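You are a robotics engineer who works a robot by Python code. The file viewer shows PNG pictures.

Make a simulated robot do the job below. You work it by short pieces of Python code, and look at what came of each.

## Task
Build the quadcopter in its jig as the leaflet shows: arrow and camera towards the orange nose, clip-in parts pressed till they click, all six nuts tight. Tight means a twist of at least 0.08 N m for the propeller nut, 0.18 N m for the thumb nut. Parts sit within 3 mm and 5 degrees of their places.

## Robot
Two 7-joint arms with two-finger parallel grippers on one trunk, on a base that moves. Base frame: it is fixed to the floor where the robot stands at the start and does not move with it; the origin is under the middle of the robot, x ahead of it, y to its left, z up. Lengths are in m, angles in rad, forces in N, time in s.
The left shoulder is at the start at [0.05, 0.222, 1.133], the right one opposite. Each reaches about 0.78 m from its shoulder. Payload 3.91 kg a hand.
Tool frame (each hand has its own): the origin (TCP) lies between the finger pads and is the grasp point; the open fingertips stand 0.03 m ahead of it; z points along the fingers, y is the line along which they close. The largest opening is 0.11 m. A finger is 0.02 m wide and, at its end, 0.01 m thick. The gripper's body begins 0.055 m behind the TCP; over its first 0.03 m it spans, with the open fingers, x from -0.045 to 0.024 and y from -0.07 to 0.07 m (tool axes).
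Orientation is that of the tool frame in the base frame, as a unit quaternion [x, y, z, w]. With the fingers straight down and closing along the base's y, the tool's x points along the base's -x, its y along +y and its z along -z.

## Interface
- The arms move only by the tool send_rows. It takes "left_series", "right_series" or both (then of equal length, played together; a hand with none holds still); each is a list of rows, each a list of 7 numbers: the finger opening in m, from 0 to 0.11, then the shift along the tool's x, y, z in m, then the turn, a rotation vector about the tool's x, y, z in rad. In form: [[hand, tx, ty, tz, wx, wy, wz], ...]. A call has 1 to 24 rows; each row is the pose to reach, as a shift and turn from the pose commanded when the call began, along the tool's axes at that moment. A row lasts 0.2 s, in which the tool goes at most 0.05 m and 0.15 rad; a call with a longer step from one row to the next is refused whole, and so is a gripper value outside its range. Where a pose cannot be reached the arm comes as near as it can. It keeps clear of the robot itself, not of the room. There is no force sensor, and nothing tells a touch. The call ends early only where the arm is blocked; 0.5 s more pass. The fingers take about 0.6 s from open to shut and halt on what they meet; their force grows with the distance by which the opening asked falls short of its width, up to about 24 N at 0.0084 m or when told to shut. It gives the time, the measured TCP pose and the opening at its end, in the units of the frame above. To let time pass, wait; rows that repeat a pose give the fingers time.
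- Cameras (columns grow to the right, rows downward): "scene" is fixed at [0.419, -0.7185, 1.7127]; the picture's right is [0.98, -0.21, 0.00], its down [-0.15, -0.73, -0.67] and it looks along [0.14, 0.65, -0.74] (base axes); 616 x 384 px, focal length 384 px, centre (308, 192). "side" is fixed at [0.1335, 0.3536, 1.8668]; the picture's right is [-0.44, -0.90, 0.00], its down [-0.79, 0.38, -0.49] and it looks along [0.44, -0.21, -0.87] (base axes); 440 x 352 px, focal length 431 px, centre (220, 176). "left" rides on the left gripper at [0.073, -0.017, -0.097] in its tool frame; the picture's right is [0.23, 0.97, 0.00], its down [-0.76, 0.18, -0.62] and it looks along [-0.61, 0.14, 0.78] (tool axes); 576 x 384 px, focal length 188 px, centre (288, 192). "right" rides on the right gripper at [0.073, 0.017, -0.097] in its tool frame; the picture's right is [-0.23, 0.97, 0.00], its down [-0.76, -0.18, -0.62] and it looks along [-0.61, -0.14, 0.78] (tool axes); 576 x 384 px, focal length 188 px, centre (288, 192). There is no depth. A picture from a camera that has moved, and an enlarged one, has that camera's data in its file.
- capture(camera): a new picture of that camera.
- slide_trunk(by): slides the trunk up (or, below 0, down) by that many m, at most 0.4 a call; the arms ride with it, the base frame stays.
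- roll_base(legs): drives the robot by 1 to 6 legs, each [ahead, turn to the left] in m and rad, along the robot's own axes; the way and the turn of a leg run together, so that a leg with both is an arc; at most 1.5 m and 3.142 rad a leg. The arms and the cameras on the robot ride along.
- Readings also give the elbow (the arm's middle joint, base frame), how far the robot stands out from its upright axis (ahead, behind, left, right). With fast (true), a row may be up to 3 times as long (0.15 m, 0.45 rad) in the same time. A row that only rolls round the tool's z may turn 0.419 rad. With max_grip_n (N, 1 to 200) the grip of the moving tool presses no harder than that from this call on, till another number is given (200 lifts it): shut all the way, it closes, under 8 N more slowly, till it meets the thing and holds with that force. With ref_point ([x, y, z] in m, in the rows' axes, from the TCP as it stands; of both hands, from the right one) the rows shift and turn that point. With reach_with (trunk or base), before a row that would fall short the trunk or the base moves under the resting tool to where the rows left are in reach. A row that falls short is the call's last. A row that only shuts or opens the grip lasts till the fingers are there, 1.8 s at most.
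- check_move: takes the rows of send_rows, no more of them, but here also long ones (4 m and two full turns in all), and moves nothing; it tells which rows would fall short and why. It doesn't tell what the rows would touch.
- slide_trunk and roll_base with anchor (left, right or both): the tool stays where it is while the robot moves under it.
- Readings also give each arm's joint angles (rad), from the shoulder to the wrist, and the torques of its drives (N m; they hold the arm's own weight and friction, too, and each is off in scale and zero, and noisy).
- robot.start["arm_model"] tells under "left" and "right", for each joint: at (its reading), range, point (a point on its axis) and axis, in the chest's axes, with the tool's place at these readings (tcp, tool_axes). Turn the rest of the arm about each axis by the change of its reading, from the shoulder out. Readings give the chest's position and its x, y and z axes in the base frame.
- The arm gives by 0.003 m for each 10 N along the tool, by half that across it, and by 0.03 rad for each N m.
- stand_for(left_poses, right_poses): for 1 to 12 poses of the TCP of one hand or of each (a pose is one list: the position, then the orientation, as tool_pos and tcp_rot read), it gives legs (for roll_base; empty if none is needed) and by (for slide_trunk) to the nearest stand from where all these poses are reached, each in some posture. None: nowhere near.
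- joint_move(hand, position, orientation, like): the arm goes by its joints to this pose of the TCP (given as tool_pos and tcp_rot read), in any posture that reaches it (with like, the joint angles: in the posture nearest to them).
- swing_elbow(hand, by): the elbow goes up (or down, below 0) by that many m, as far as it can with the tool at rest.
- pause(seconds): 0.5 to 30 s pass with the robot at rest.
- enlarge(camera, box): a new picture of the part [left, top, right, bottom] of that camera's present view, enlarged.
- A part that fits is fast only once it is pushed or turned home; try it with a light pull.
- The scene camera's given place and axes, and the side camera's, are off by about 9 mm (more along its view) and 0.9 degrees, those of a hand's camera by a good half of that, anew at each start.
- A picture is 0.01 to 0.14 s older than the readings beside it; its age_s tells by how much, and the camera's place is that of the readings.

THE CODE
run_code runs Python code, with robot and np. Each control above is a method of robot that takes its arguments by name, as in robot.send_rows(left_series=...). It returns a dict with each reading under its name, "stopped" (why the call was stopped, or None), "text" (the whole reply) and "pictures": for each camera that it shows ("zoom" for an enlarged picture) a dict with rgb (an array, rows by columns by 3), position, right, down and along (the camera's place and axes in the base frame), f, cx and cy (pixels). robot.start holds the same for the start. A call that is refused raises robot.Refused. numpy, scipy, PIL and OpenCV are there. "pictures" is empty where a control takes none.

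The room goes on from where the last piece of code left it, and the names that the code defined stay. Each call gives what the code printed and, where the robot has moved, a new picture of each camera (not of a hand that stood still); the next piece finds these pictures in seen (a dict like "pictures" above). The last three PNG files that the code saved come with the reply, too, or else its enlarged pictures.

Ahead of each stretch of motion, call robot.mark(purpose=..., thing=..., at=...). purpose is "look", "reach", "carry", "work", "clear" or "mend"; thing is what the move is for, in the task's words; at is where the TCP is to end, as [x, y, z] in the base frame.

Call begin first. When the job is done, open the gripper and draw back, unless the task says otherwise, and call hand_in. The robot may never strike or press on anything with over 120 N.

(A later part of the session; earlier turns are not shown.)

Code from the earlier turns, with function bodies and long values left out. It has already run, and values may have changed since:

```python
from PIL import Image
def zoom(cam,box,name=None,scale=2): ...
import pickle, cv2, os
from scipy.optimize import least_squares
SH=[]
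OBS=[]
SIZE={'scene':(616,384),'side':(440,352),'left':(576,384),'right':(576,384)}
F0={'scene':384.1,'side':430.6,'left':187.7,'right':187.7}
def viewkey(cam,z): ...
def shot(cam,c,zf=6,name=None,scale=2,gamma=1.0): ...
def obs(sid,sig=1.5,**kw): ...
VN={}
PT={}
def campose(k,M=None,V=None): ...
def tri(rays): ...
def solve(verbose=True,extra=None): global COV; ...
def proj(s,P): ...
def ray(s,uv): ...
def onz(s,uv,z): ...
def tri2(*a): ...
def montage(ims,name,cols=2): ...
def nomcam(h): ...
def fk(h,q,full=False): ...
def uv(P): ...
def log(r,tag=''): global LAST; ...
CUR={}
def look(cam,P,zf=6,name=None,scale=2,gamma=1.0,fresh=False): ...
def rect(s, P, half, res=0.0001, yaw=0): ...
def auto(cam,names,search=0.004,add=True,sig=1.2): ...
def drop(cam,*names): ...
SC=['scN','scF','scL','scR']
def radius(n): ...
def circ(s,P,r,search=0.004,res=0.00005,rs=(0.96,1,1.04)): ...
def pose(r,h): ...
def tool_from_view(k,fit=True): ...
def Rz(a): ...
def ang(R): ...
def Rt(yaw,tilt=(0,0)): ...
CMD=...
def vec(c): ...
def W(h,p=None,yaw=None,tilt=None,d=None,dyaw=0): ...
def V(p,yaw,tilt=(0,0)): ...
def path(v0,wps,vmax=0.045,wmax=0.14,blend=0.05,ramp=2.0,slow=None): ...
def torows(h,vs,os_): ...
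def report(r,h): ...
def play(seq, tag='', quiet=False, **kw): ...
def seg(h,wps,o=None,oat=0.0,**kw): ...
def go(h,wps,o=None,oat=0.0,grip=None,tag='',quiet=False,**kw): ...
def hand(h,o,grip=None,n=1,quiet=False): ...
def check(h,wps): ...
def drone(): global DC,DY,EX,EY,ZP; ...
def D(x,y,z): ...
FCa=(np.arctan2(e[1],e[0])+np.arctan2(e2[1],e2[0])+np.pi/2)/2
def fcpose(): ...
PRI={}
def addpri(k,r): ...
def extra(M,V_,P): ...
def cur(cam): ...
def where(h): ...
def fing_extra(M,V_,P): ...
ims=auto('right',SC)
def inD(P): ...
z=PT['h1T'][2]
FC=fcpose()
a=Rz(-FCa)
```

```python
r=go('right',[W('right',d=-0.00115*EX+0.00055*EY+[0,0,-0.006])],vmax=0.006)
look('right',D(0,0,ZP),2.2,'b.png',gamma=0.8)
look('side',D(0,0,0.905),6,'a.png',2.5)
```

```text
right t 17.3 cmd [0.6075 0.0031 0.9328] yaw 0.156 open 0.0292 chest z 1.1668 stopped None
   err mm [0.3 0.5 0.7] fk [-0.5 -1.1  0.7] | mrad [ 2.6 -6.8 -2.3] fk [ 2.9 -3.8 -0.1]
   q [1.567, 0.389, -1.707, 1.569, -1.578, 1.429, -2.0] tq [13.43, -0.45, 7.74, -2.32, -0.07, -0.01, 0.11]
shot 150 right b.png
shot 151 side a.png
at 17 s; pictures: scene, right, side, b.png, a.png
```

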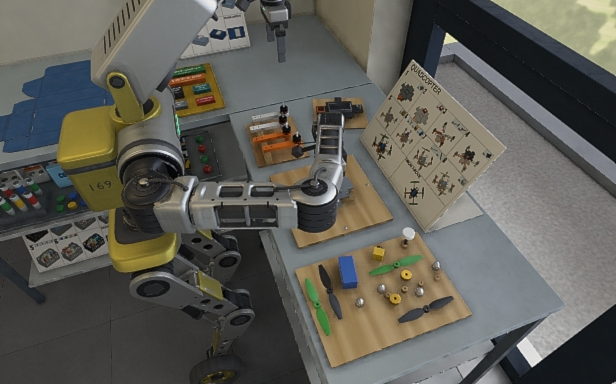

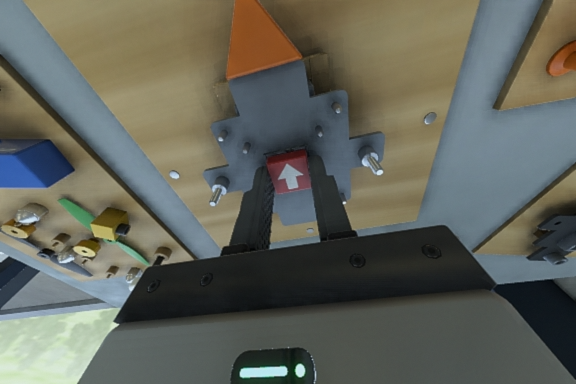

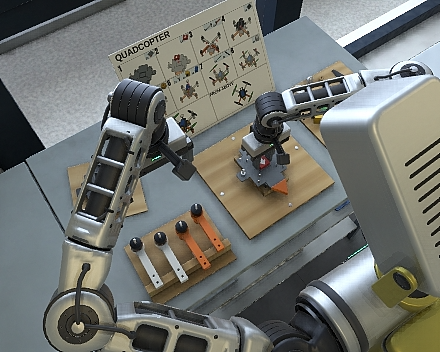

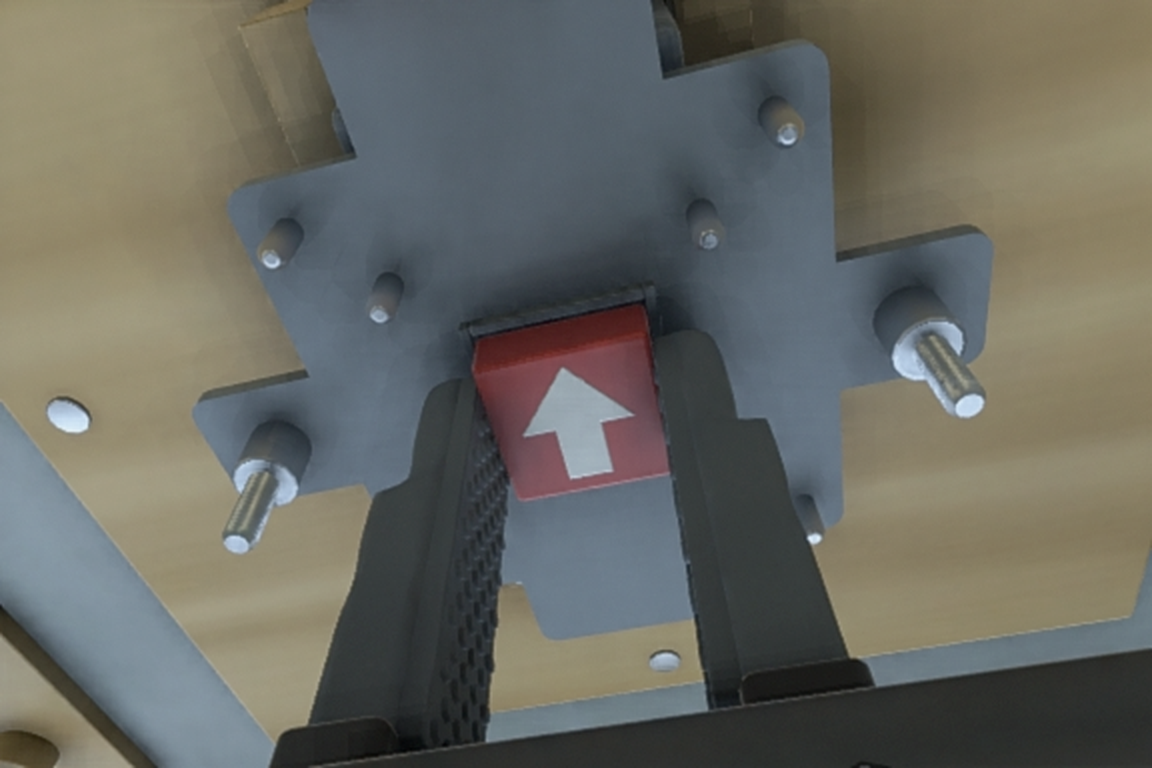

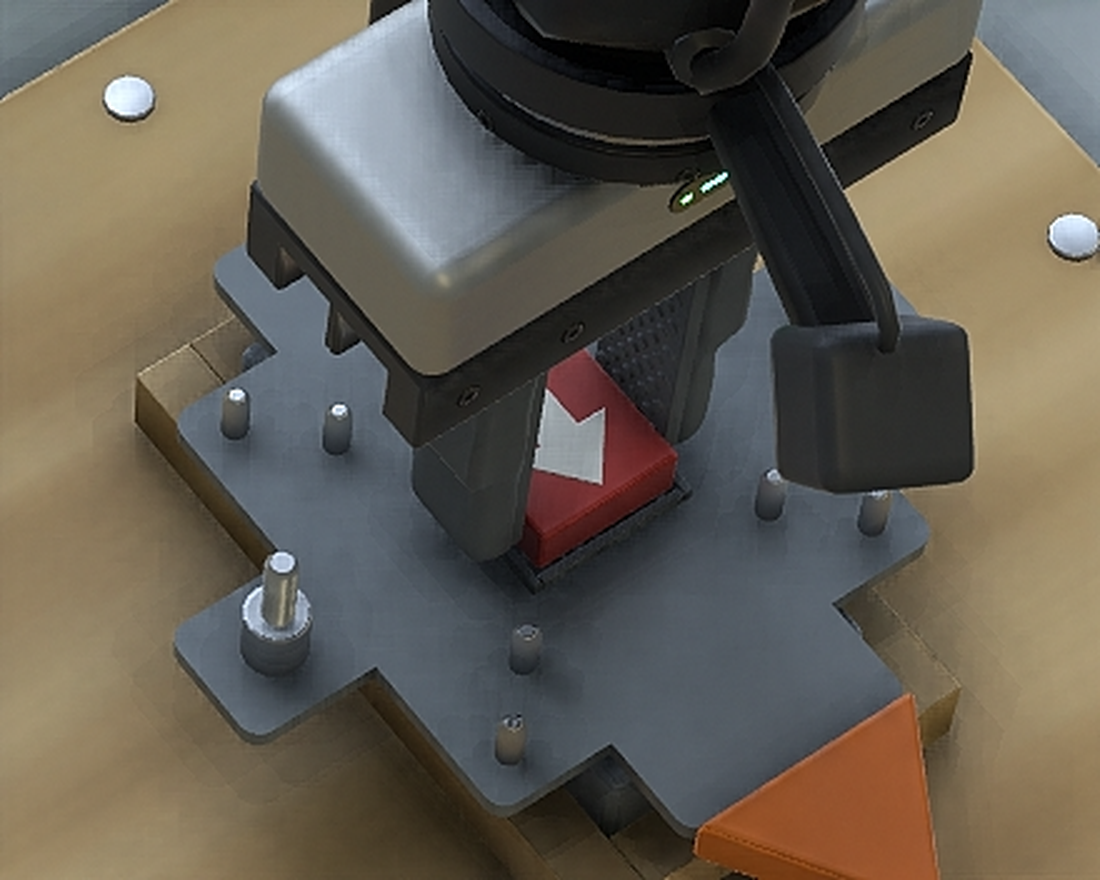

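```python
def pnp(h,verbose=True):
    k=CUR[h]['view']; ob=[o for o in OBS if o[0]==k and o[1] in PT]
    P=np.array([PT[o[1]] for o in ob]); u=np.array([o[2:4] for o in ob]); sg=np.array([o[4] for o in ob])
    def res(x):
        p,R=campose(k,None,{k:x}); q=(P-p)@R
        return np.r_[((q[:,:2]/q[:,2:]-u)/sg[:,None]).ravel(),x/np.array([.001]*3+[.0017]*3),(x-PRI[k])/np.array([.001]*3+[.002]*3)]
    so=least_squares(res,np.zeros(6),x_scale=.001,loss='soft_l1',f_scale=2); VN[k]=so.x
    if verbose: print('pnp',{o[1]:round(float(np.hypot(*e)),1) for o,e in zip(ob,so.fun[:2*len(ob)].reshape(-1,2))})
    return where(h)
HELD={}
def hold(h,**pts):
    p,R=tool_from_view(CUR[h]['view']); HELD[h]={n:R.T@(np.array(P)-p) for n,P in pts.items()}
def held(h):
    p,R=tool_from_view(CUR[h]['view']); return {n:p+R@x for n,x in HELD[h].items()}
p,R=tool_from_view(SH[146]['view']); HELD['right']={'T':R.T@(PT['h1T']-p)}
obs(150,sR=(236,543),sL=(969,405),pNRo=(271,259),pNRi=(378,313),pNLo=(787,133),pNLi=(709,240),pFLo=(814,538),scR=(68,413),scF=(665,659))
pnp('right'); print(inD(held('right')['T']), inD(tri2((150,(562,366)),(151,(602,485)))[0]))
```

```text
pnp {'sR': 0.5, 'sL': 0.6, 'pNRo': 0.5, 'pNRi': 0.9, 'pNLo': 0.3, 'pNLi': 0.7, 'pFLo': 0.7, 'scR': 1.1, 'scF': 1.4}
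right true [0.6076 0.0027 0.9334] true-cmd mm/mrad [ 0.1 -0.4  0.6  2.1 -7.3  0. ]
[-12.52   0.36  14.17] [-12.85   0.38  14.72]
at 17 s; pictures: none, as the robot has not moved
```

```python
def force(h,r,r0):
    q=r[h+'_joint angles']; p,R,pts,ax=fk(h,q,True); A=np.array(r['chest axes']).T
    J=np.array([A@np.cross(a,p-pt) for a,pt in zip(ax,pts)])
    dt=np.array(r[h+'_joint torques'])-np.array(r0[h+'_joint torques']); w=1/np.array([.5,.5,.4,.4,.1,.1,.1])
    F=np.linalg.lstsq(J*w[:,None],dt*w,rcond=None)[0]; print('   push by hand N',np.round(F,1),'dtq',np.round(dt,2)); return F
r0=LAST
robot.mark(purpose='work',thing='red controller with the arrow',at=list(D(0,0,ZP+0.034)))
r=go('right',[W('right',d=[0.0001,0,-0.0085])],vmax=0.003); force('right',r,r0)
look('right',D(0,0,ZP),2.2,'b.png',gamma=0.8)
look('side',D(0,0,0.905),6,'a.png',2.5)
```

```text
right t 18.4 cmd [0.6076 0.0031 0.9243] yaw 0.156 open 0.0292 chest z 1.1657 stopped None
   err mm [-1.1 -0.1  5.6] fk [-0.7  0.   5. ] | mrad [ 2.6 -6.8 -2.3] fk [ 3.4 -4.3 -1.4]
   q [1.56, 0.386, -1.709, 1.562, -1.583, 1.424, -2.002] tq [8.74, -1.78, 4.44, -2.27, -0.31, -0.45, 0.16]
   push by hand N [  1.6   2.3 -12.6] dtq [-4.69 -1.33 -3.3   0.05 -0.24 -0.44  0.05]
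shot 153 right b.png
shot 154 side a.png
at 18 s; pictures: scene, right, side, b.png, a.png
```

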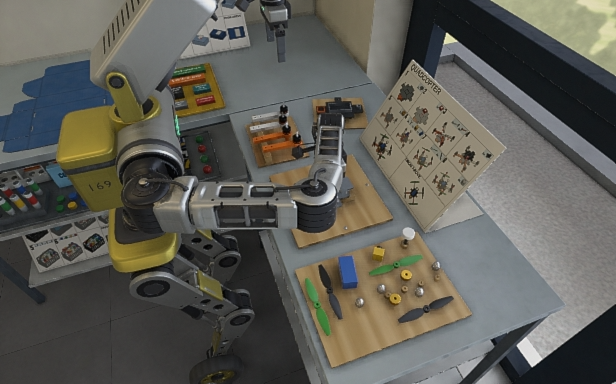

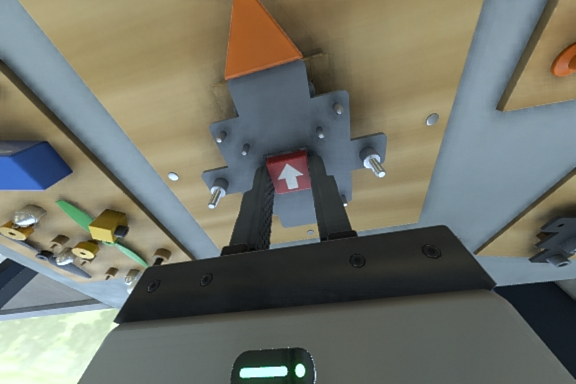

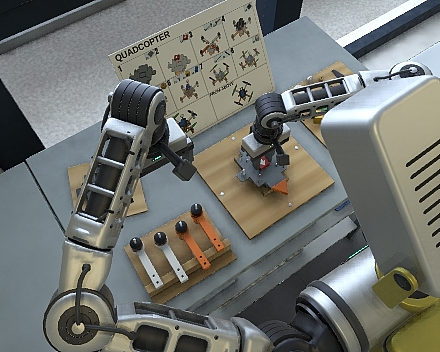

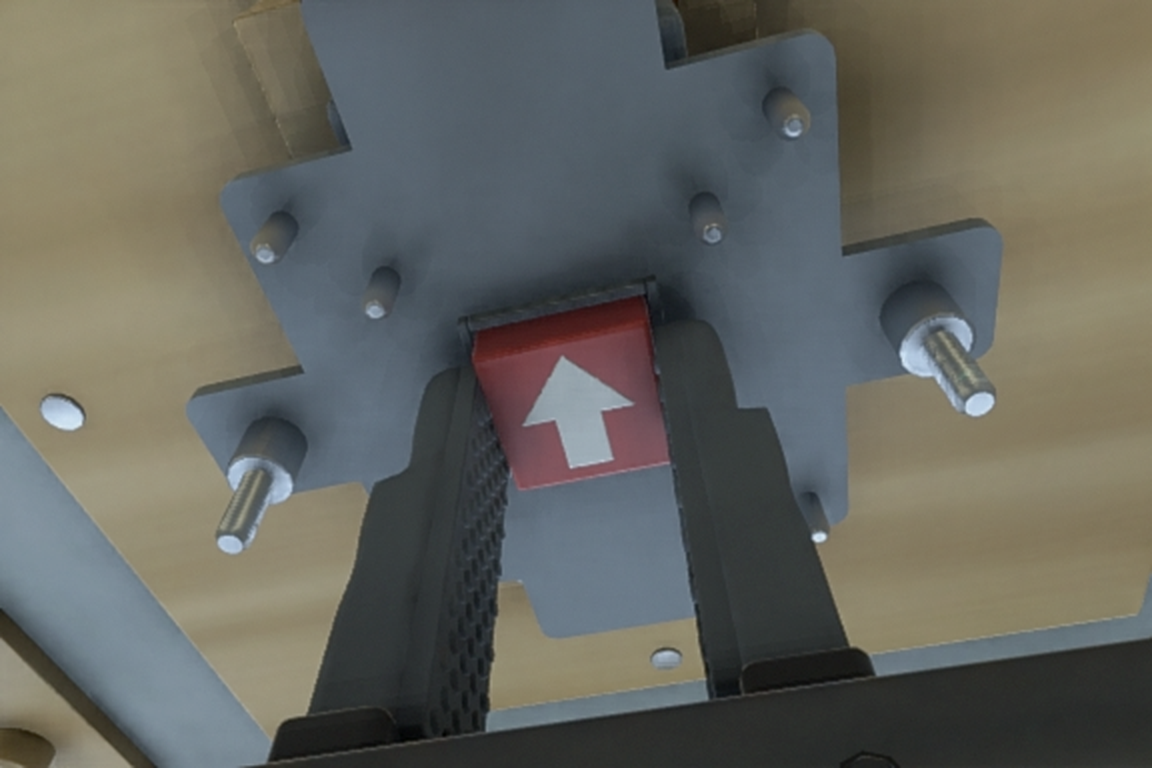

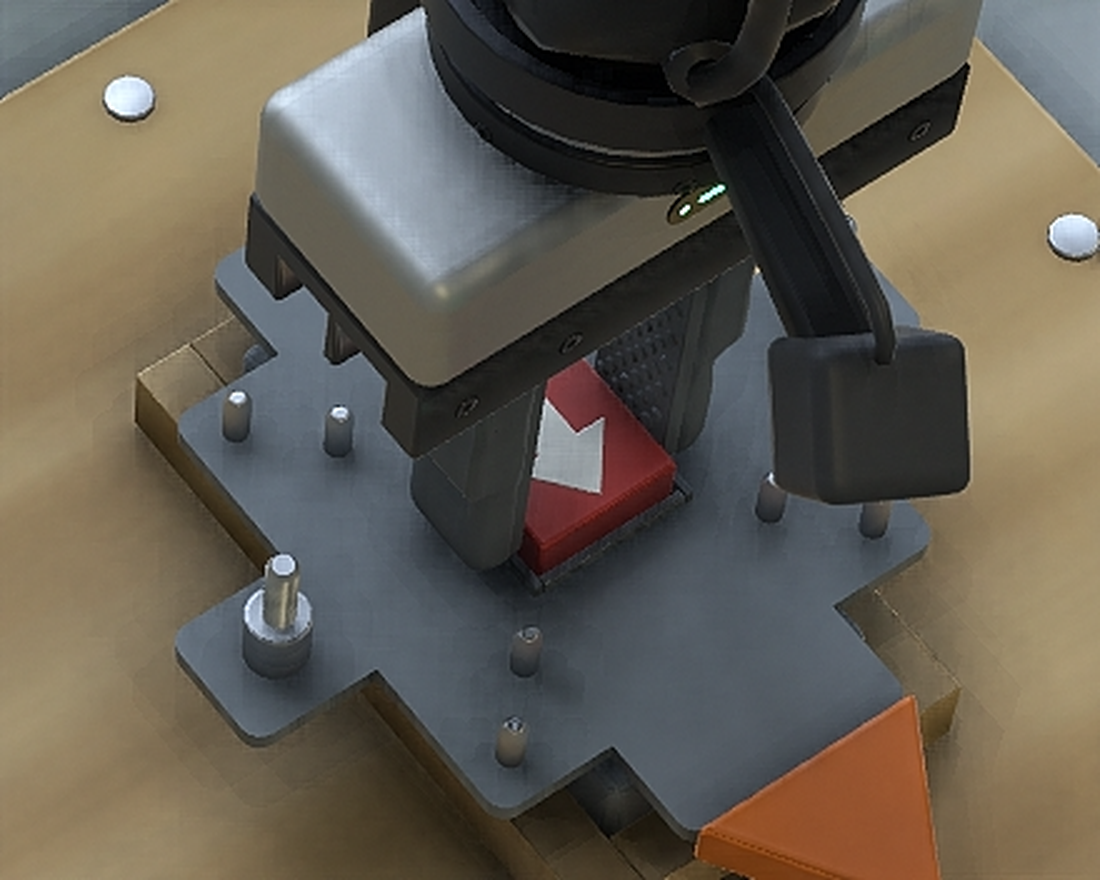

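```python
obs(153,sR=(230,544),sL=(980,403),pNRo=(265,255),pNRi=(375,311),pNLo=(793,127),pNLi=(712,233),pFLo=(819,537)); pnp('right')
print('tip',inD(held('right')['T']), inD(tri2((153,(563,355)),(154,(600,494)))[0]))
k=CUR['right']['view']; OBS[:]=[o for o in OBS if o[0]!=k]
r=go('right',[W('right',d=[0,0,0.0072])],vmax=0.003); force('right',r,r0)
a=look('side',D(0,0,0.905),6,None,2.5)
montage([SH[154]['im'].crop((130,330,730,830)),a['im'].crop((130,330,730,830))],'a.png'); print(a['id'])
```

```text
pnp {'sR': 0.4, 'sL': 1.0, 'pNRo': 0.5, 'pNRi': 0.2, 'pNLo': 0.5, 'pNLi': 1.0, 'pFLo': 0.6}
right true [0.6078 0.0026 0.9302] true-cmd mm/mrad [ 0.2 -0.6  5.9  2.6 -6.7 -1.1]
tip [-12.31   0.21  10.99] [-12.78   0.45  11.79]
right t 19.5 cmd [0.6076 0.0031 0.9315] yaw 0.156 open 0.0292 chest z 1.1657 stopped None
   err mm [-1.3 -0.1 -1.3] fk [-0.2 -1.1 -1.2] | mrad [ 2.6 -6.8 -2.3] fk [ 1.7 -7.1 -2.1]
   q [1.564, 0.389, -1.709, 1.571, -1.585, 1.426, -1.995] tq [13.79, -0.99, 7.73, -1.01, 0.28, 0.06, 0.19]
   push by hand N [-2.2  0.2  1.3] dtq [ 0.36 -0.54 -0.01  1.31  0.35  0.07  0.08]
155
at 20 s; pictures: scene, side, a.png
```

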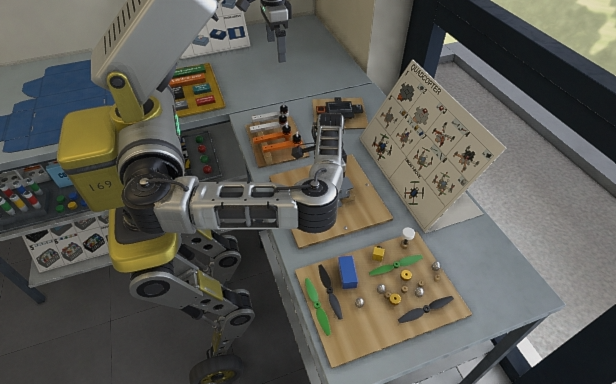

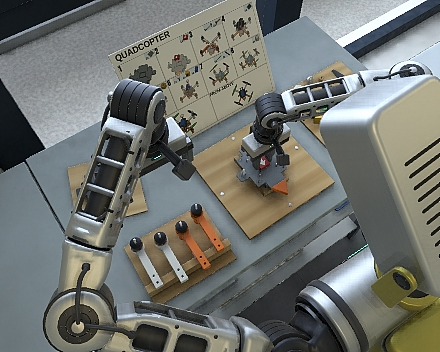

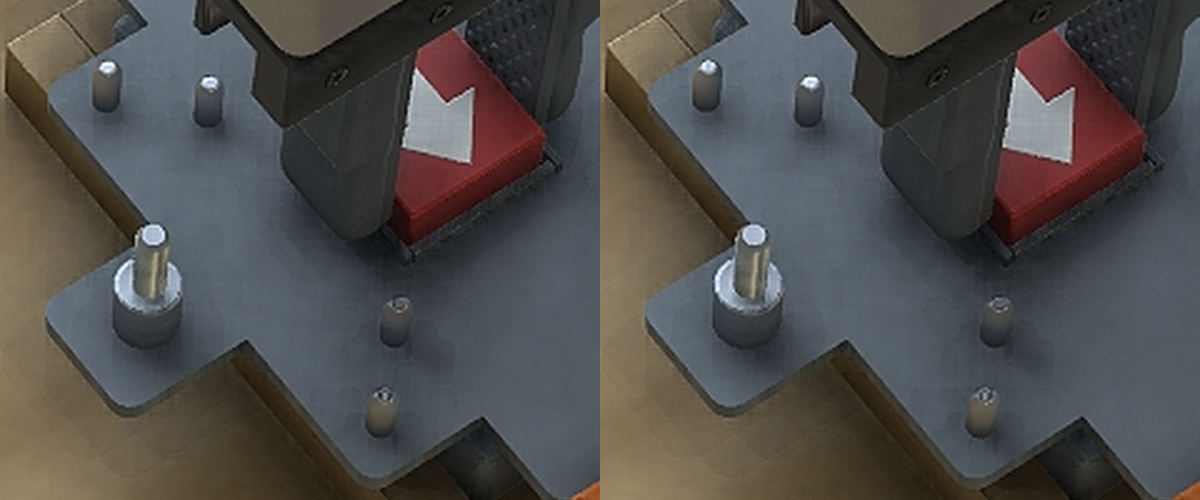

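```python
r=go('right',[W('right',d=[0,0,0.0013])],vmax=0.003); force('right',r,r0)
b=look('side',D(0,0,0.905),6,None,2.5)
def shift(a,b,c,half=25,srch=25):
    A=np.array(a['im'].convert('L')).astype(np.float32); B=np.array(b['im'].convert('L')).astype(np.float32)
    x,y=int(c[0]),int(c[1]); dx=int(round(b['cx']-a['cx'])); dy=int(round(b['cy']-a['cy']))
    m=cv2.matchTemplate(B[y+dy-half-srch:y+dy+half+srch+1,x+dx-half-srch:x+dx+half+srch+1],A[y-half:y+half+1,x-half:x+half+1],cv2.TM_CCOEFF_NORMED)
    j,i=np.unravel_index(m.argmax(),m.shape); f=lambda l,c,r:(l-r)/(2*(l-2*c+r))
    try: return np.round([i-srch+f(m[j,i-1],m[j,i],m[j,i+1])+dx-(b['cx']-a['cx']),j-srch+f(m[j-1,i],m[j,i],m[j+1,i])+dy-(b['cy']-a['cy']),m.max()],2)
    except: return np.array([i-srch,j-srch,m.max()])
for nm,c in dict(stud=(282,568),pinF=(238,402),pinN=(514,728),nose=(912,700),arrow=(598,485),hand=(572,342),screw=(130,98)).items(): print(nm,shift(SH[154],b,c),shift(SH[151],b,c))
```

```text
right t 19.8 cmd [0.6076 0.0031 0.9328] yaw 0.156 open 0.0292 chest z 1.1657 stopped None
   err mm [-1.3 -0.1 -2.4] fk [-0.2 -1.1 -2.5] | mrad [ 2.6 -6.8 -2.3] fk [ 1.7 -7.1 -0.1]
   q [1.564, 0.389, -1.709, 1.571, -1.585, 1.426, -1.997] tq [14.96, -0.62, 8.89, -1.99, 0.24, 0.28, 0.1]
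   push by hand N [-2.  -1.   4.9] dtq [ 1.53 -0.17  1.15  0.33  0.31  0.29 -0.01]
stud [ 1.54 -1.42  0.93] [2.47 1.27 0.94]
pinF [ 0.84 -1.97  0.96] [2.02 0.3  0.96]
pinN [ 0.48 -0.07  0.58] [2.63 1.85 0.55]
nose [0.46 0.17 0.9 ] [2.09 2.36 0.85]
arrow [ 0.78 -1.32  0.98] [-0.27  8.22  0.98]
hand [0.44 0.12 0.95] [-0.05  9.42  0.96]
screw [ 0.02 -0.    1.  ] [ 0.03 -0.    1.  ]
at 20 s; pictures: scene, side, 206_zoom.png
```

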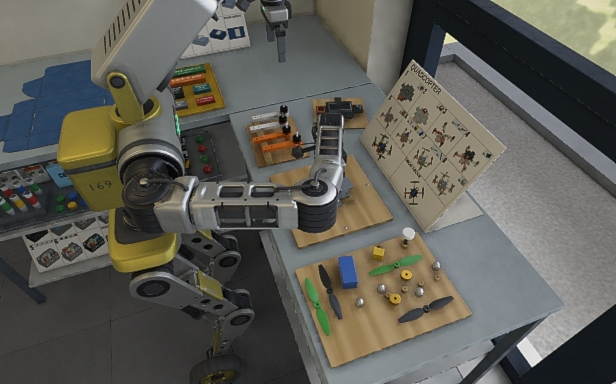

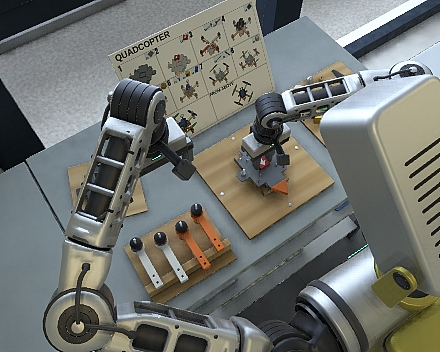

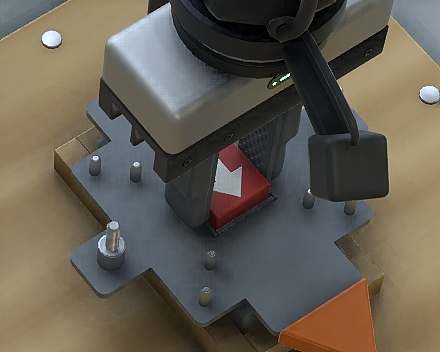

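```python
robot.mark(purpose='clear',thing='red controller with the arrow',at=[0.671,-0.302,1.0])
go('right',[W('right',d=[0,0,-0.003])],vmax=0.004,quiet=True)
hand('right',0.042,quiet=True)
r=go('right',[W('right',d=[0,0,0.085]),V([0.671,-0.302,1.0],0.1)],blend=0.04)
def rebase(r,r0):
    # the hands rode along with the base
    a0=np.array(r0['chest axes']); a1=np.array(r['chest axes']); dth=np.arctan2(a1[0,1],a1[0,0])-np.arctan2(a0[0,1],a0[0,0])
    c0=np.array(r0['chest position']); c1=np.array(r['chest position']); est=[]
    for h in CMD:
        c=CMD[h]; c['p']=Rz(dth)@(c['p']-c0)+c0; c['yaw']+=dth; c['tilt']=Rz(dth)[:2,:2]@c['tilt']; CUR.pop(h,None)
        est.append(pose(r,h)[0]-(Rz(dth)@(pose(r0,h)[0]-c0)+c0))
    est.append(c1-c0); d=np.mean(est,0); d[2]=0; print('turn',dth,'shift',np.array(est))
    for h in CMD: CMD[h]['p']=CMD[h]['p']+d
r0=LAST
robot.mark(purpose='reach',thing='orange arm',at=[0.48,0.205,0.926])
r=log(robot.roll_base(legs=[[0,-0.197]])); print(r['text']); rebase(r,r0)
for h in CMD: report(r,h)
```

```text
right t 24.0 cmd [ 0.671 -0.302  1.   ] yaw 0.100 open 0.0419 chest z 1.1607 stopped None
   err mm [-0.9 -0.2  1.4] fk [-0.   0.3 -0.8] | mrad [-0.1  2.   4. ] fk [0.9 3.5 3.2]
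   q [1.686, 1.035, -1.644, 1.452, -1.513, 1.606, -2.712] tq [12.49, -2.04, 7.55, -1.87, -0.25, 0.06, 0.19]
time_s: 25.3
left_tool_pos: [0.5646, 0.2104, 1.2037]
left_tcp_rot: [0.041, 0.999, 0.0, -0.001]
left_opening: 0.1099
left_joint angles: [2.093, 0.845, -1.494, 1.662, 1.99, -1.99, 0.923]
left_joint torques: [11.23, -2.3, 5.18, -1.52, 0.03, 0.13, -0.13]
left_elbow: [0.4122, 0.4181, 1.2681]
right_tool_pos: [0.5991, -0.3993, 1.0009]
right_tcp_rot: [0.052, 0.999, 0.0, 0.0]
right_opening: 0.0419
right_joint angles: [1.688, 1.035, -1.642, 1.456, -1.515, 1.607, -2.702]
right_joint torques: [11.79, -2.03, 7.71, -2.41, -0.23, 0.13, 0.18]
right_elbow: [0.3183, -0.4748, 1.1801]
trunk travel left (down, up): [-0.404, 0.078]
robot x, y, heading: [0.1431, 0.0084, -0.086]
stands out: [0.534, 0.293, 0.496, 0.527]
chest position: [0.1424, 0.0089, 1.1607]
chest axes: [[0.9966, -0.0826, 0.0], [0.0826, 0.9966, -0.0005], [0.0, 0.0005, 1.0]]
turn -0.199655491740152 shift [[ 0.0011  0.0014 -0.0005]
 [-0.0017  0.0005 -0.0003]
 [ 0.0001  0.0004  0.    ]]
right t 25.3 cmd [ 0.5988 -0.3999  1.    ] yaw -0.100 open 0.0419 chest z 1.1607 stopped None
   err mm [0.3 0.6 0.9] fk [0.5 0.6 0.8] | mrad [ 0.   0.  -4.4] fk [-0.7 -0.  -2.8]
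   q [1.688, 1.035, -1.642, 1.456, -1.515, 1.607, -2.702] tq [11.79, -2.03, 7.71, -2.41, -0.23, 0.13, 0.18]
left t 25.3 cmd [0.5652 0.2102 1.2044] yaw -0.081 open 0.1099 chest z 1.1607 stopped None
   err mm [-0.6  0.2 -0.7] fk [ 0.1  0.2 -2.1] | mrad [ 0.9  0.8 -0.6] fk [-0.7  1.3  0.2]
   q [2.093, 0.845, -1.494, 1.662, 1.99, -1.99, 0.923] tq [11.23, -2.3, 5.18, -1.52, 0.03, 0.13, -0.13]
at 25 s; pictures: scene, right, left, side
```

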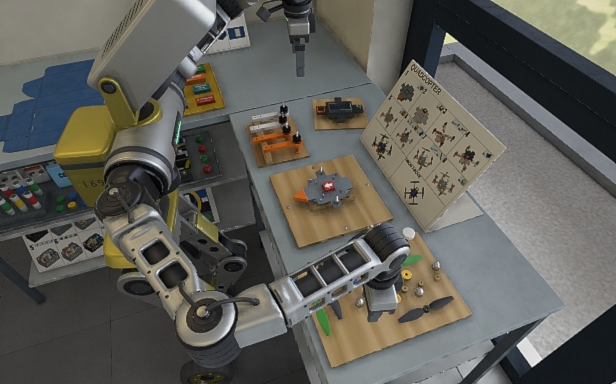

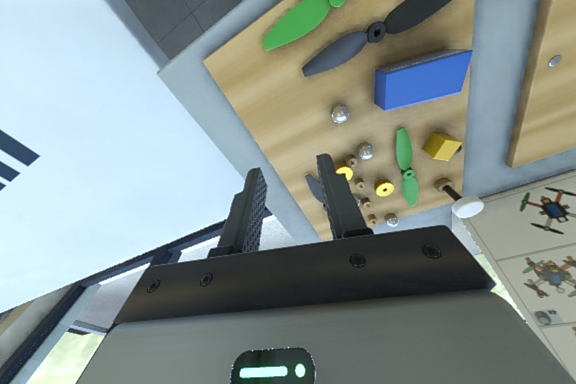

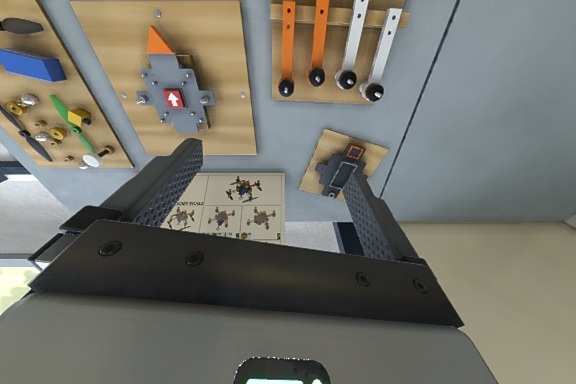

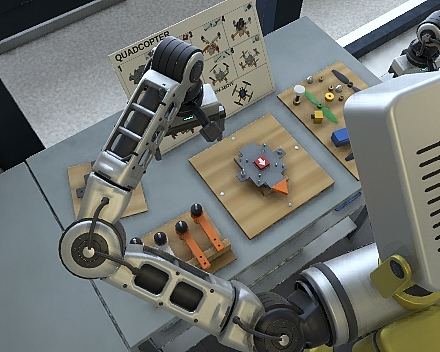

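```python
ims=auto('left',SC+['A1i','A1o','A2o','A3o','A3i','A4i','A4o','tR','G2'])+auto('right',['K1','G1','G2','T2','scR'])
montage([i.resize((110,110)) for i in ims],'a.png',9)
def track(ref,feats,half=22,srch=14,verbose=True):
    # ref: earlier shot of a fixed camera; feats: world points as they were in it
    W_,H_=SIZE[ref['cam']]; k=ref['f']/F0[ref['cam']]
    c=((ref['im'].width/2-ref['cx'])/k+W_/2,(ref['im'].height/2-ref['cy'])/k+H_/2)
    b=shot(ref['cam'],c,k/ref['scale'],None,ref['scale']); A=[];B=[];out={}
    for n,P in feats.items():
        u=proj(ref,P)[0]
        try: s=shift(ref,b,u,half,srch)
        except Exception as e: continue
        Q=onz(ref,u+s[:2],P[2]); out[n]=(Q,s[2])
        if verbose: print('  ',n,np.round(1000*(Q-P)[:2],2),s[2],end=';')
    if verbose: print()
    return out,b
DN=['pNLo','pNLi','pFLo','pFLi','pFRi','pFRo','pNRi','pNRo','sL','sR']
F0D={n:PT[n].copy() for n in DN}
o1,b1=track(SH[0],F0D); o2,b2=track(SH[1],F0D)
b1['im'].save('b.png'); print(b1['id'])
```

```text
pNLo [-0.57  0.41] 0.92;   pNLi [-0.46  0.73] 0.86;   pFLo [-0.42  0.52] 0.96;   pFLi [-0.44  0.6 ] 0.95;   pFRi [-0.43  0.44] 0.92;   pFRo [-0.52  0.31] 0.95;   pNRi [-0.59  0.52] 0.86;   pNRo [-0.49  0.42] 0.92;   sL [-0.59  0.29] 0.96;   sR [-0.57  0.38] 0.97;
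   pNLo [0.09 1.54] 0.95;   pNLi [-0.04  1.61] 0.94;   pFLo [-0.92  1.34] 0.91;   pFLi [-0.8   1.57] 0.95;   pFRi [-0.83  2.3 ] 0.95;   pFRo [-1.11  2.49] 0.92;   pNRi [-0.19  2.39] 0.93;   pNRo [-0.01  2.58] 0.95;   sL [-0.48  1.26] 0.95;   sR [-0.73  2.89] 0.93;
175
at 25 s; pictures: a.png, b.png
```

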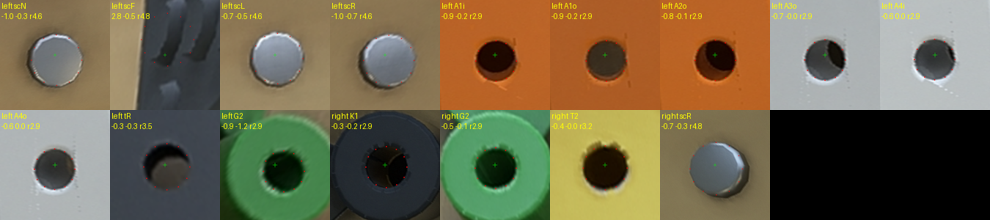

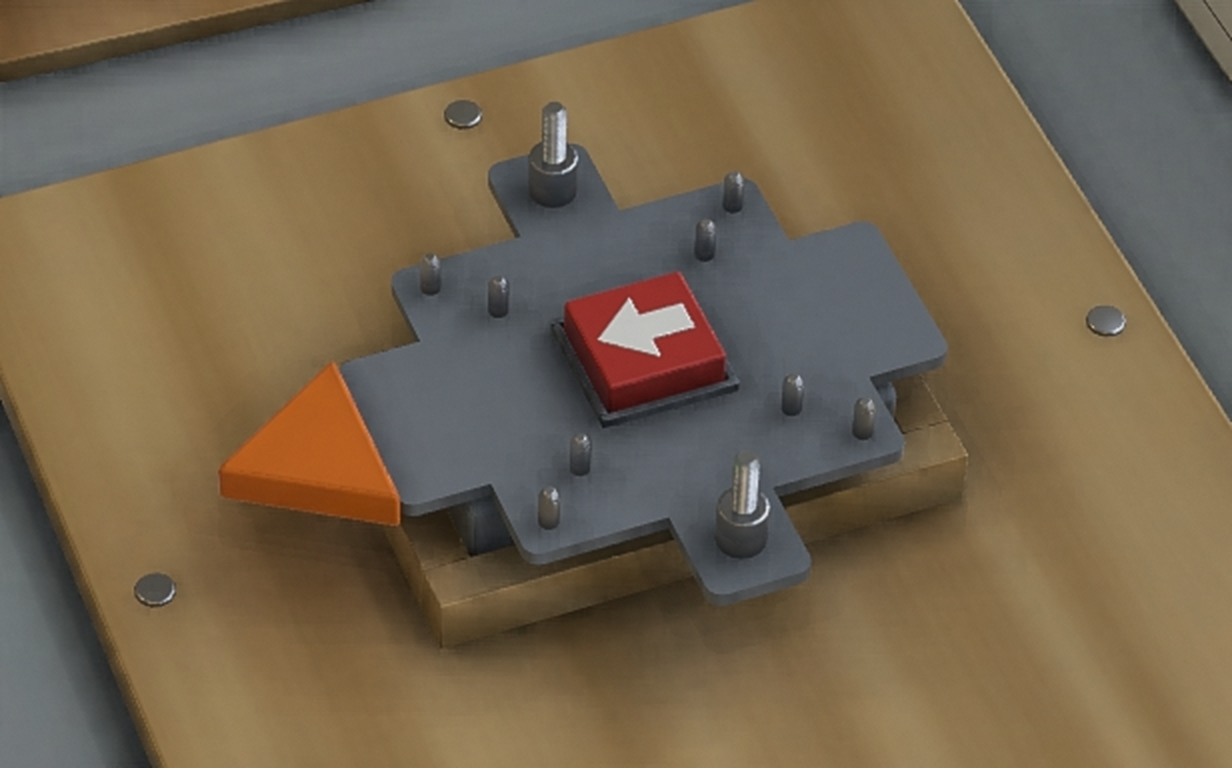

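```python
drop('left','scF'); solve(True,extra); drone(); where('left'); where('right')
F0D={n:PT[n].copy() for n in DN}; DC0=DC.copy(); DY0=DY; ZP0=ZP
def again(ref):
    W_,H_=SIZE[ref['cam']]; k=ref['f']/F0[ref['cam']]
    c=((ref['im'].width/2-ref['cx'])/k+W_/2,(ref['im'].height/2-ref['cy'])/k+H_/2)
    b=shot(ref['cam'],c,k/ref['scale'],None,ref['scale']); s=ref['f']/b['f']
    A=np.array([[s,0,ref['cx']-.5-s*(b['cx']-.5)],[0,s,ref['cy']-.5-s*(b['cy']-.5)]])
    b['im']=Image.fromarray(cv2.warpAffine(np.array(b['im']),A,ref['im'].size,flags=cv2.INTER_CUBIC)); b.update(f=ref['f'],cx=ref['cx'],cy=ref['cy']); return b
def track(ref,feats,half=22,srch=14,verbose=True):
    b=again(ref); out={}
    for n,P in feats.items():
        u=proj(ref,P)[0]
        try: s=shift(ref,b,u,half,srch)
        except Exception as e: continue
        Q=onz(ref,u+s[:2],P[2]); out[n]=(Q,s[2])
        if verbose: print('  ',n,np.round(1000*(Q-P)[:2],2),s[2],end=';')
    if verbose: print()
    return out,b
def rigid(A,B):
    A=np.array(A)[:,:2];B=np.array(B)[:,:2]; a=A-A.mean(0); b=B-B.mean(0)
    t=np.arctan2((a[:,0]*b[:,1]-a[:,1]*b[:,0]).sum(),(a*b).sum()); R=Rz(t); return R,np.r_[B.mean(0),0]-R@np.r_[A.mean(0),0]
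o1,b1=track(SH[0],F0D); o2,b2=track(SH[1],F0D)
R,t=rigid([F0D[n] for o in(o1,o2) for n in o],[o[n][0] for o in(o1,o2) for n in o])
for n in DN: PT[n]=R@F0D[n]+t
drone()
ARM={}
for i in(1,2,3,4):
    a,b,s=PT['A%di'%i],PT['A%do'%i],PT['A%ds'%i]; m=(a+b)/2; d=s-m; ARM[i]=(m,np.arctan2(d[1],d[0])); print(i,m,np.degrees(ARM[i][1]),np.degrees(np.arctan2(*(b-a)[1::-1])),np.linalg.norm(d[:2]),np.linalg.norm(b-a),s[2]-m[2])
print('arm bottom',tri2((10,(420,659)),(5,(205,193))), 'top',tri2((10,(415,624)),(5,(201,205))))
def U(a): return np.array([np.cos(a),np.sin(a),0])
AD={'FL':DY+np.pi/4,'FR':DY-np.pi/4,'NR':DY-3*np.pi/4,'NL':DY-5*np.pi/4}
for i,k in((1,'NR'),(2,'NL'),(3,'FR'),(4,'FL')):
    m,a=ARM[i]; g=m+0.018*U(a); t=DC+0.065*U(AD[k])
    check('left',[V([g[0],g[1],1.0],a),V([g[0],g[1],0.925],a),V([g[0],g[1],1.02],a),V([t[0],t[1],1.02],(a+AD[k])/2),V([t[0],t[1],1.0],AD[k]),V([t[0],t[1],0.92],AD[k])])
```

```text
rms 0.5439308420850596 n 291
scene [-0.0026 -0.0012  0.004  -0.006  -0.0195 -0.007 ] sd [0.0011 0.0011 0.0007 0.001  0.0011 0.0009]
side [ 0.004   0.0025  0.0082  0.0038 -0.003   0.0019] sd [0.0009 0.0012 0.0007 0.0011 0.0009 0.0009]
left [ 0.0056 -0.0026  0.0037 -0.0001  0.0076 -0.0032] sd [0.0002 0.0003 0.0004 0.0012 0.0011 0.001 ]
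right [-0.0018 -0.0052 -0.0022 -0.0042 -0.0004  0.0032] sd [0.0002 0.0002 0.0004 0.0011 0.001  0.0009]
  big scene batNR [ 2.8346 -0.49  ]
  big right:0.3112,- camC [-0.9484 -2.0482]
  big right:0.3112,- camD [ 2.8201 -1.2516]
drone [0.6083 0.0027 0.    ] 9.001380647359284 scale 0.9996428549793445 ZP 0.8957206646493937
left true [0.5647 0.21   1.2043] true-cmd mm/mrad [-0.5 -0.1 -0.1  0.5  0.1  0.1]
right true [ 0.5988 -0.3994  1.0011] true-cmd mm/mrad [ 0.1  0.5  1.1 -1.2  0.4 -3.9]
   pNLo [-0.57  0.4 ] 0.92;   pNLi [-0.47  0.7 ] 0.86;   pFLo [-0.42  0.53] 0.96;   pFLi [-0.45  0.61] 0.95;   pFRi [-0.43  0.44] 0.92;   pFRo [-0.5  0.4] 0.95;   pNRi [-0.59  0.51] 0.87;   pNRo [-0.49  0.43] 0.91;   sL [-0.59  0.29] 0.96;   sR [-0.57  0.38] 0.97;
   pNLo [-0.64  0.45] 0.95;   pNLi [-0.57  0.36] 0.94;   pFLo [-0.59  0.34] 0.91;   pFLi [-0.61  0.4 ] 0.95;   pFRi [-0.53  0.38] 0.94;   pFRo [-0.61  0.38] 0.92;   pNRi [-0.6   0.41] 0.93;   pNRo [-0.57  0.4 ] 0.95;   sL [-0.61  0.45] 0.94;   sR [-0.61  0.41] 0.91;
drone [0.6077 0.0031 0.    ] 8.993924080074361 scale 0.9996428549793445 ZP 0.8957206646493937
1 [0.4608 0.2024 0.9037] 6.348672857368582 6.251446930519261 0.0933895670189475 0.018000569740218818 0.0389123160175997
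2 [0.4363 0.2499 0.9037] 7.870686619057006 7.925502380482599 0.09334367075530657 0.01799600379991863 0.0389000113847312
3 [0.4318 0.3078 0.9037] 5.985553268503548 6.193509788646667 0.09321335810388551 0.017996053780169424 0.038920225999395486
4 [0.4432 0.3633 0.9037] 6.202123675959174 6.1911398640571855 0.09334435198165578 0.017999129208692535 0.03892467415003409
arm bottom (array([0.4433, 0.191 , 0.8927]), array([0.8, 1. ])) top (array([0.4429, 0.1915, 0.9043]), array([0.3, 0.4]))
every row is in reach
left hand would fall short: row 5, 6 (row 5: joint 3, 7 at its end (1 is at the shoulder); short by 0.003 m and 0.419 rad; another posture of the arm reaches the last pose; with reach_with the robot looks for a place from which the rows are in reach)
every row is in reach
every row is in reach
at 25 s; pictures: scene, side, 233_zoom.png, 234_zoom.png
```

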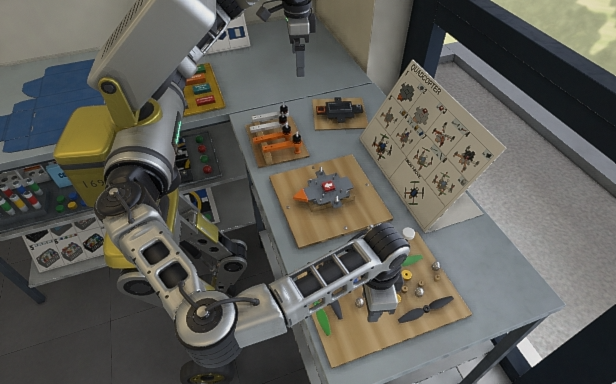

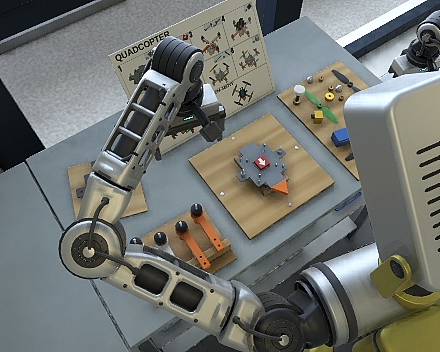

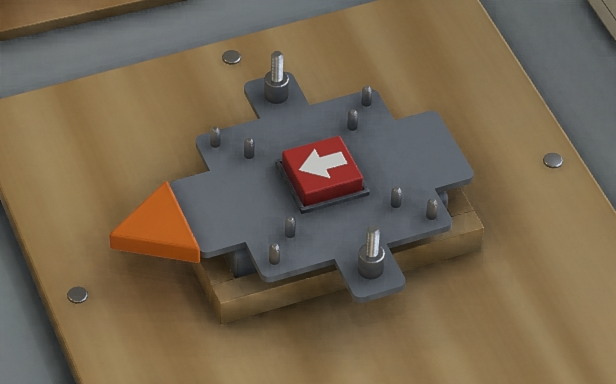

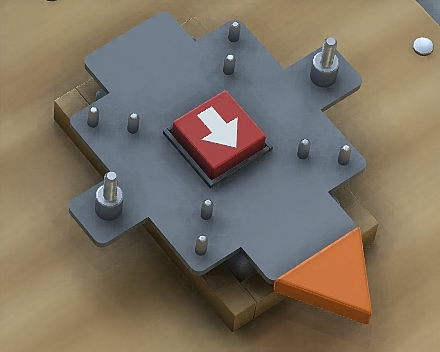

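```python
AD['NL']=DY+3*np.pi/4
i,k=2,'NL'; m,a=ARM[i]; g=m+0.018*U(a); t=DC+0.065*U(AD[k])
check('left',[V([g[0],g[1],1.0],a),V([g[0],g[1],0.925],a),V([g[0],g[1],1.02],a),V([t[0],t[1],1.02],(a+AD[k])/2),V([t[0],t[1],1.0],AD[k]),V([t[0],t[1],0.92],AD[k])])
def pick_arm(i,pre=[],name='orange arm'):
    m,a=ARM[i]; g=m+0.018*U(a)
    robot.mark(purpose='reach',thing=name,at=[g[0],g[1],0.925])
    go('left',pre+[V([g[0],g[1],1.0],a),V([g[0],g[1],0.925],a)],o=0.034,oat=0.2,slow=(0.015,0.015),quiet=True)
    hand('left',0.0,grip=200)
pick_arm(1)
look('left',ARM[1][0]+[0.03,0,0],1.8,'a.png')
```

```text
left hand would fall short: row 5, 6 (row 5: joint 3, 7 at its end (1 is at the shoulder); short by 0.009 m and 0.401 rad; another posture of the arm reaches the last pose; with reach_with the robot looks for a place from which the rows are in reach)
left t 28.1 cmd [0.4787 0.2044 0.925 ] yaw 0.111 open 0.0174 chest z 1.1587 stopped None
   err mm [-1.3 -1.5 -0.4] fk [-2.4 -1.5 -1.4] | mrad [ 0.1 -2.  -2.8] fk [ 1.4 -3.  -5. ]
   q [1.772, 1.089, -1.981, 2.32, 1.477, -1.339, 1.412] tq [8.02, -0.96, 4.58, 0.14, 0.03, 0.1, -0.05]
shot 180 left a.png
at 28 s; pictures: scene, left, side, a.png
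```

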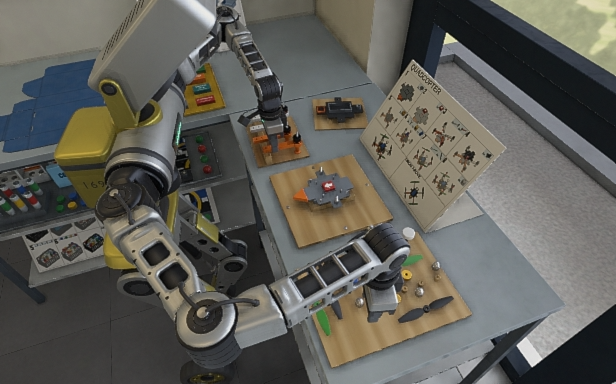

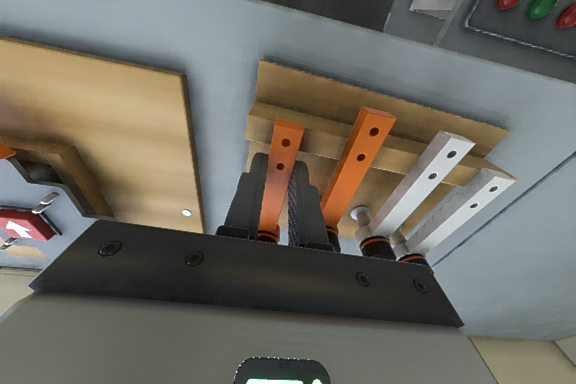

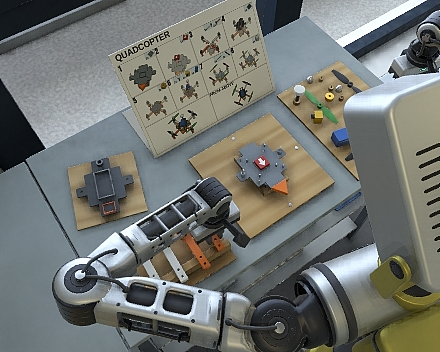

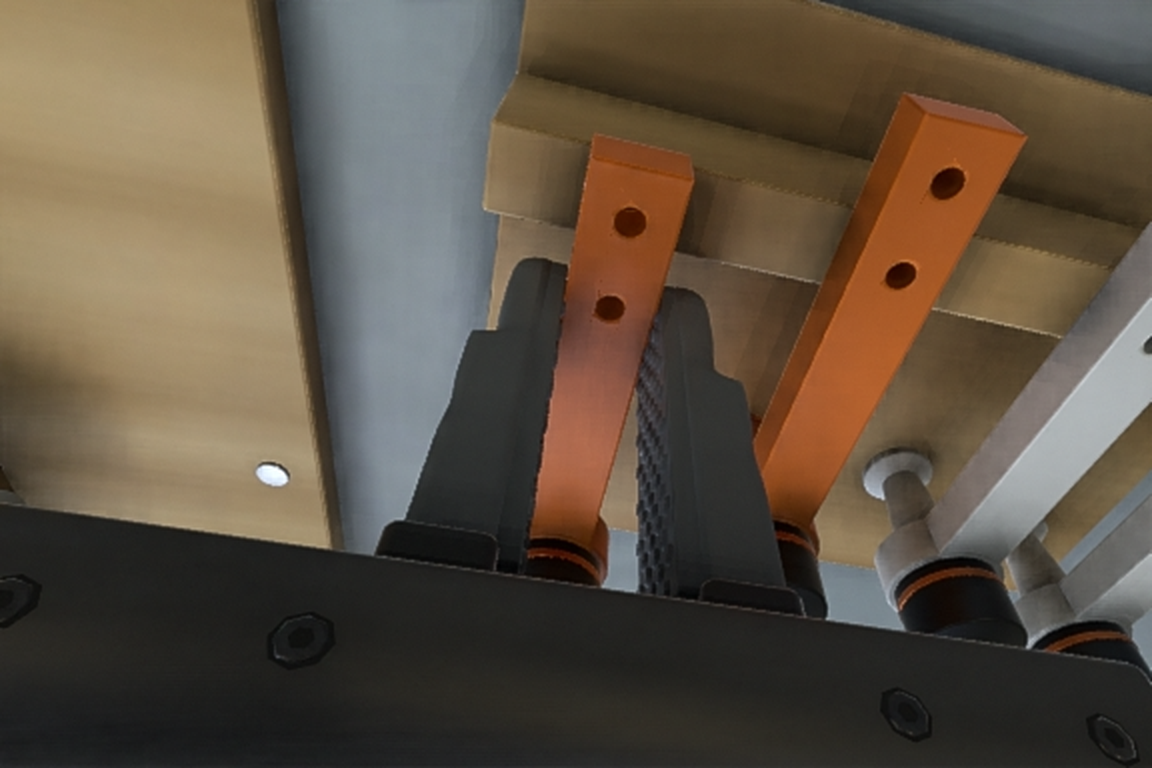

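```python
def measure_arm(i,lm):
    ims=auto('left',lm); e=pnp('left'); Q={}
    for c in 'io':
        P=PT['A%d%s'%(i,c)]; s=look('left',P); Q[c],rr,im=circ(s,P,0.00285); ims.append(im)
    hold('left',**Q); print({k:np.round(1000*v,2) for k,v in HELD['left'].items()},np.linalg.norm(Q['i']-Q['o']))
    montage([i.resize((110,110)) for i in ims],'a.png',10); return Q
measure_arm(1,['A2i','A2o','A3i','A3o','A4i','A4o','scL'])
def arm_target(k,dz):
    H=HELD['left']; mid=(H['i']+H['o'])/2; d=H['o']-H['i']
    yaw=AD[k]-np.arctan2(d[1],-d[0])
    T=DC+0.047*U(AD[k]); T[2]=ZP+0.0113+dz
    return V(T-Rt(yaw)@mid,yaw)
tg=arm_target('NR',0.016); print(tg)
robot.mark(purpose='carry',thing='orange arm',at=list(arm_target('NR',0)[:3]))
r=go('left',[W('left',d=[0,0,0.09]),V([tg[0],tg[1],1.03],tg[5]),tg],blend=0.05,slow=(0.01,0.015))
look('left',held_guess:=DC+0.03*U(AD['NR'])+[0,0,0.905],2,'b.png',gamma=0.85)
look('scene',DC+0.06*U(AD['NR'])+[0,0,0.905],6,'c.png')
```

```text
pnp {'A2i': 0.3, 'A2o': 0.6, 'A3i': 0.5, 'A3o': 0.3, 'A4i': 0.2, 'A4o': 0.4, 'scL': 0.8}
left true [0.4772 0.2031 0.9244] true-cmd mm/mrad [-1.5 -1.2 -0.6  2.3 -2.4 -4.2]
{'i': array([25.29, -0.61, 20.63]), 'o': array([ 7.32, -0.34, 20.7 ])} 0.01797682776284476
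[ 0.5707 -0.0482  0.9437  0.      0.     -2.2144]
left t 32.9 cmd [ 0.5707 -0.0482  0.9437] yaw -2.214 open 0.0174 chest z 1.1642 stopped None
   err mm [ 1.2 -0.9 -0.9] fk [ 1.3 -0.4 -0.2] | mrad [-0.9 -7.2  0.1] fk [ 0.4 -5.8  0.6]
   q [1.609, 0.166, -1.719, 1.513, 1.611, -1.431, -0.789] tq [13.37, 0.25, 5.73, 0.02, 0.02, 0.11, -0.08]
shot 192 left b.png
shot 193 scene c.png
at 33 s; pictures: scene, left, side, a.png, b.png, c.png
```

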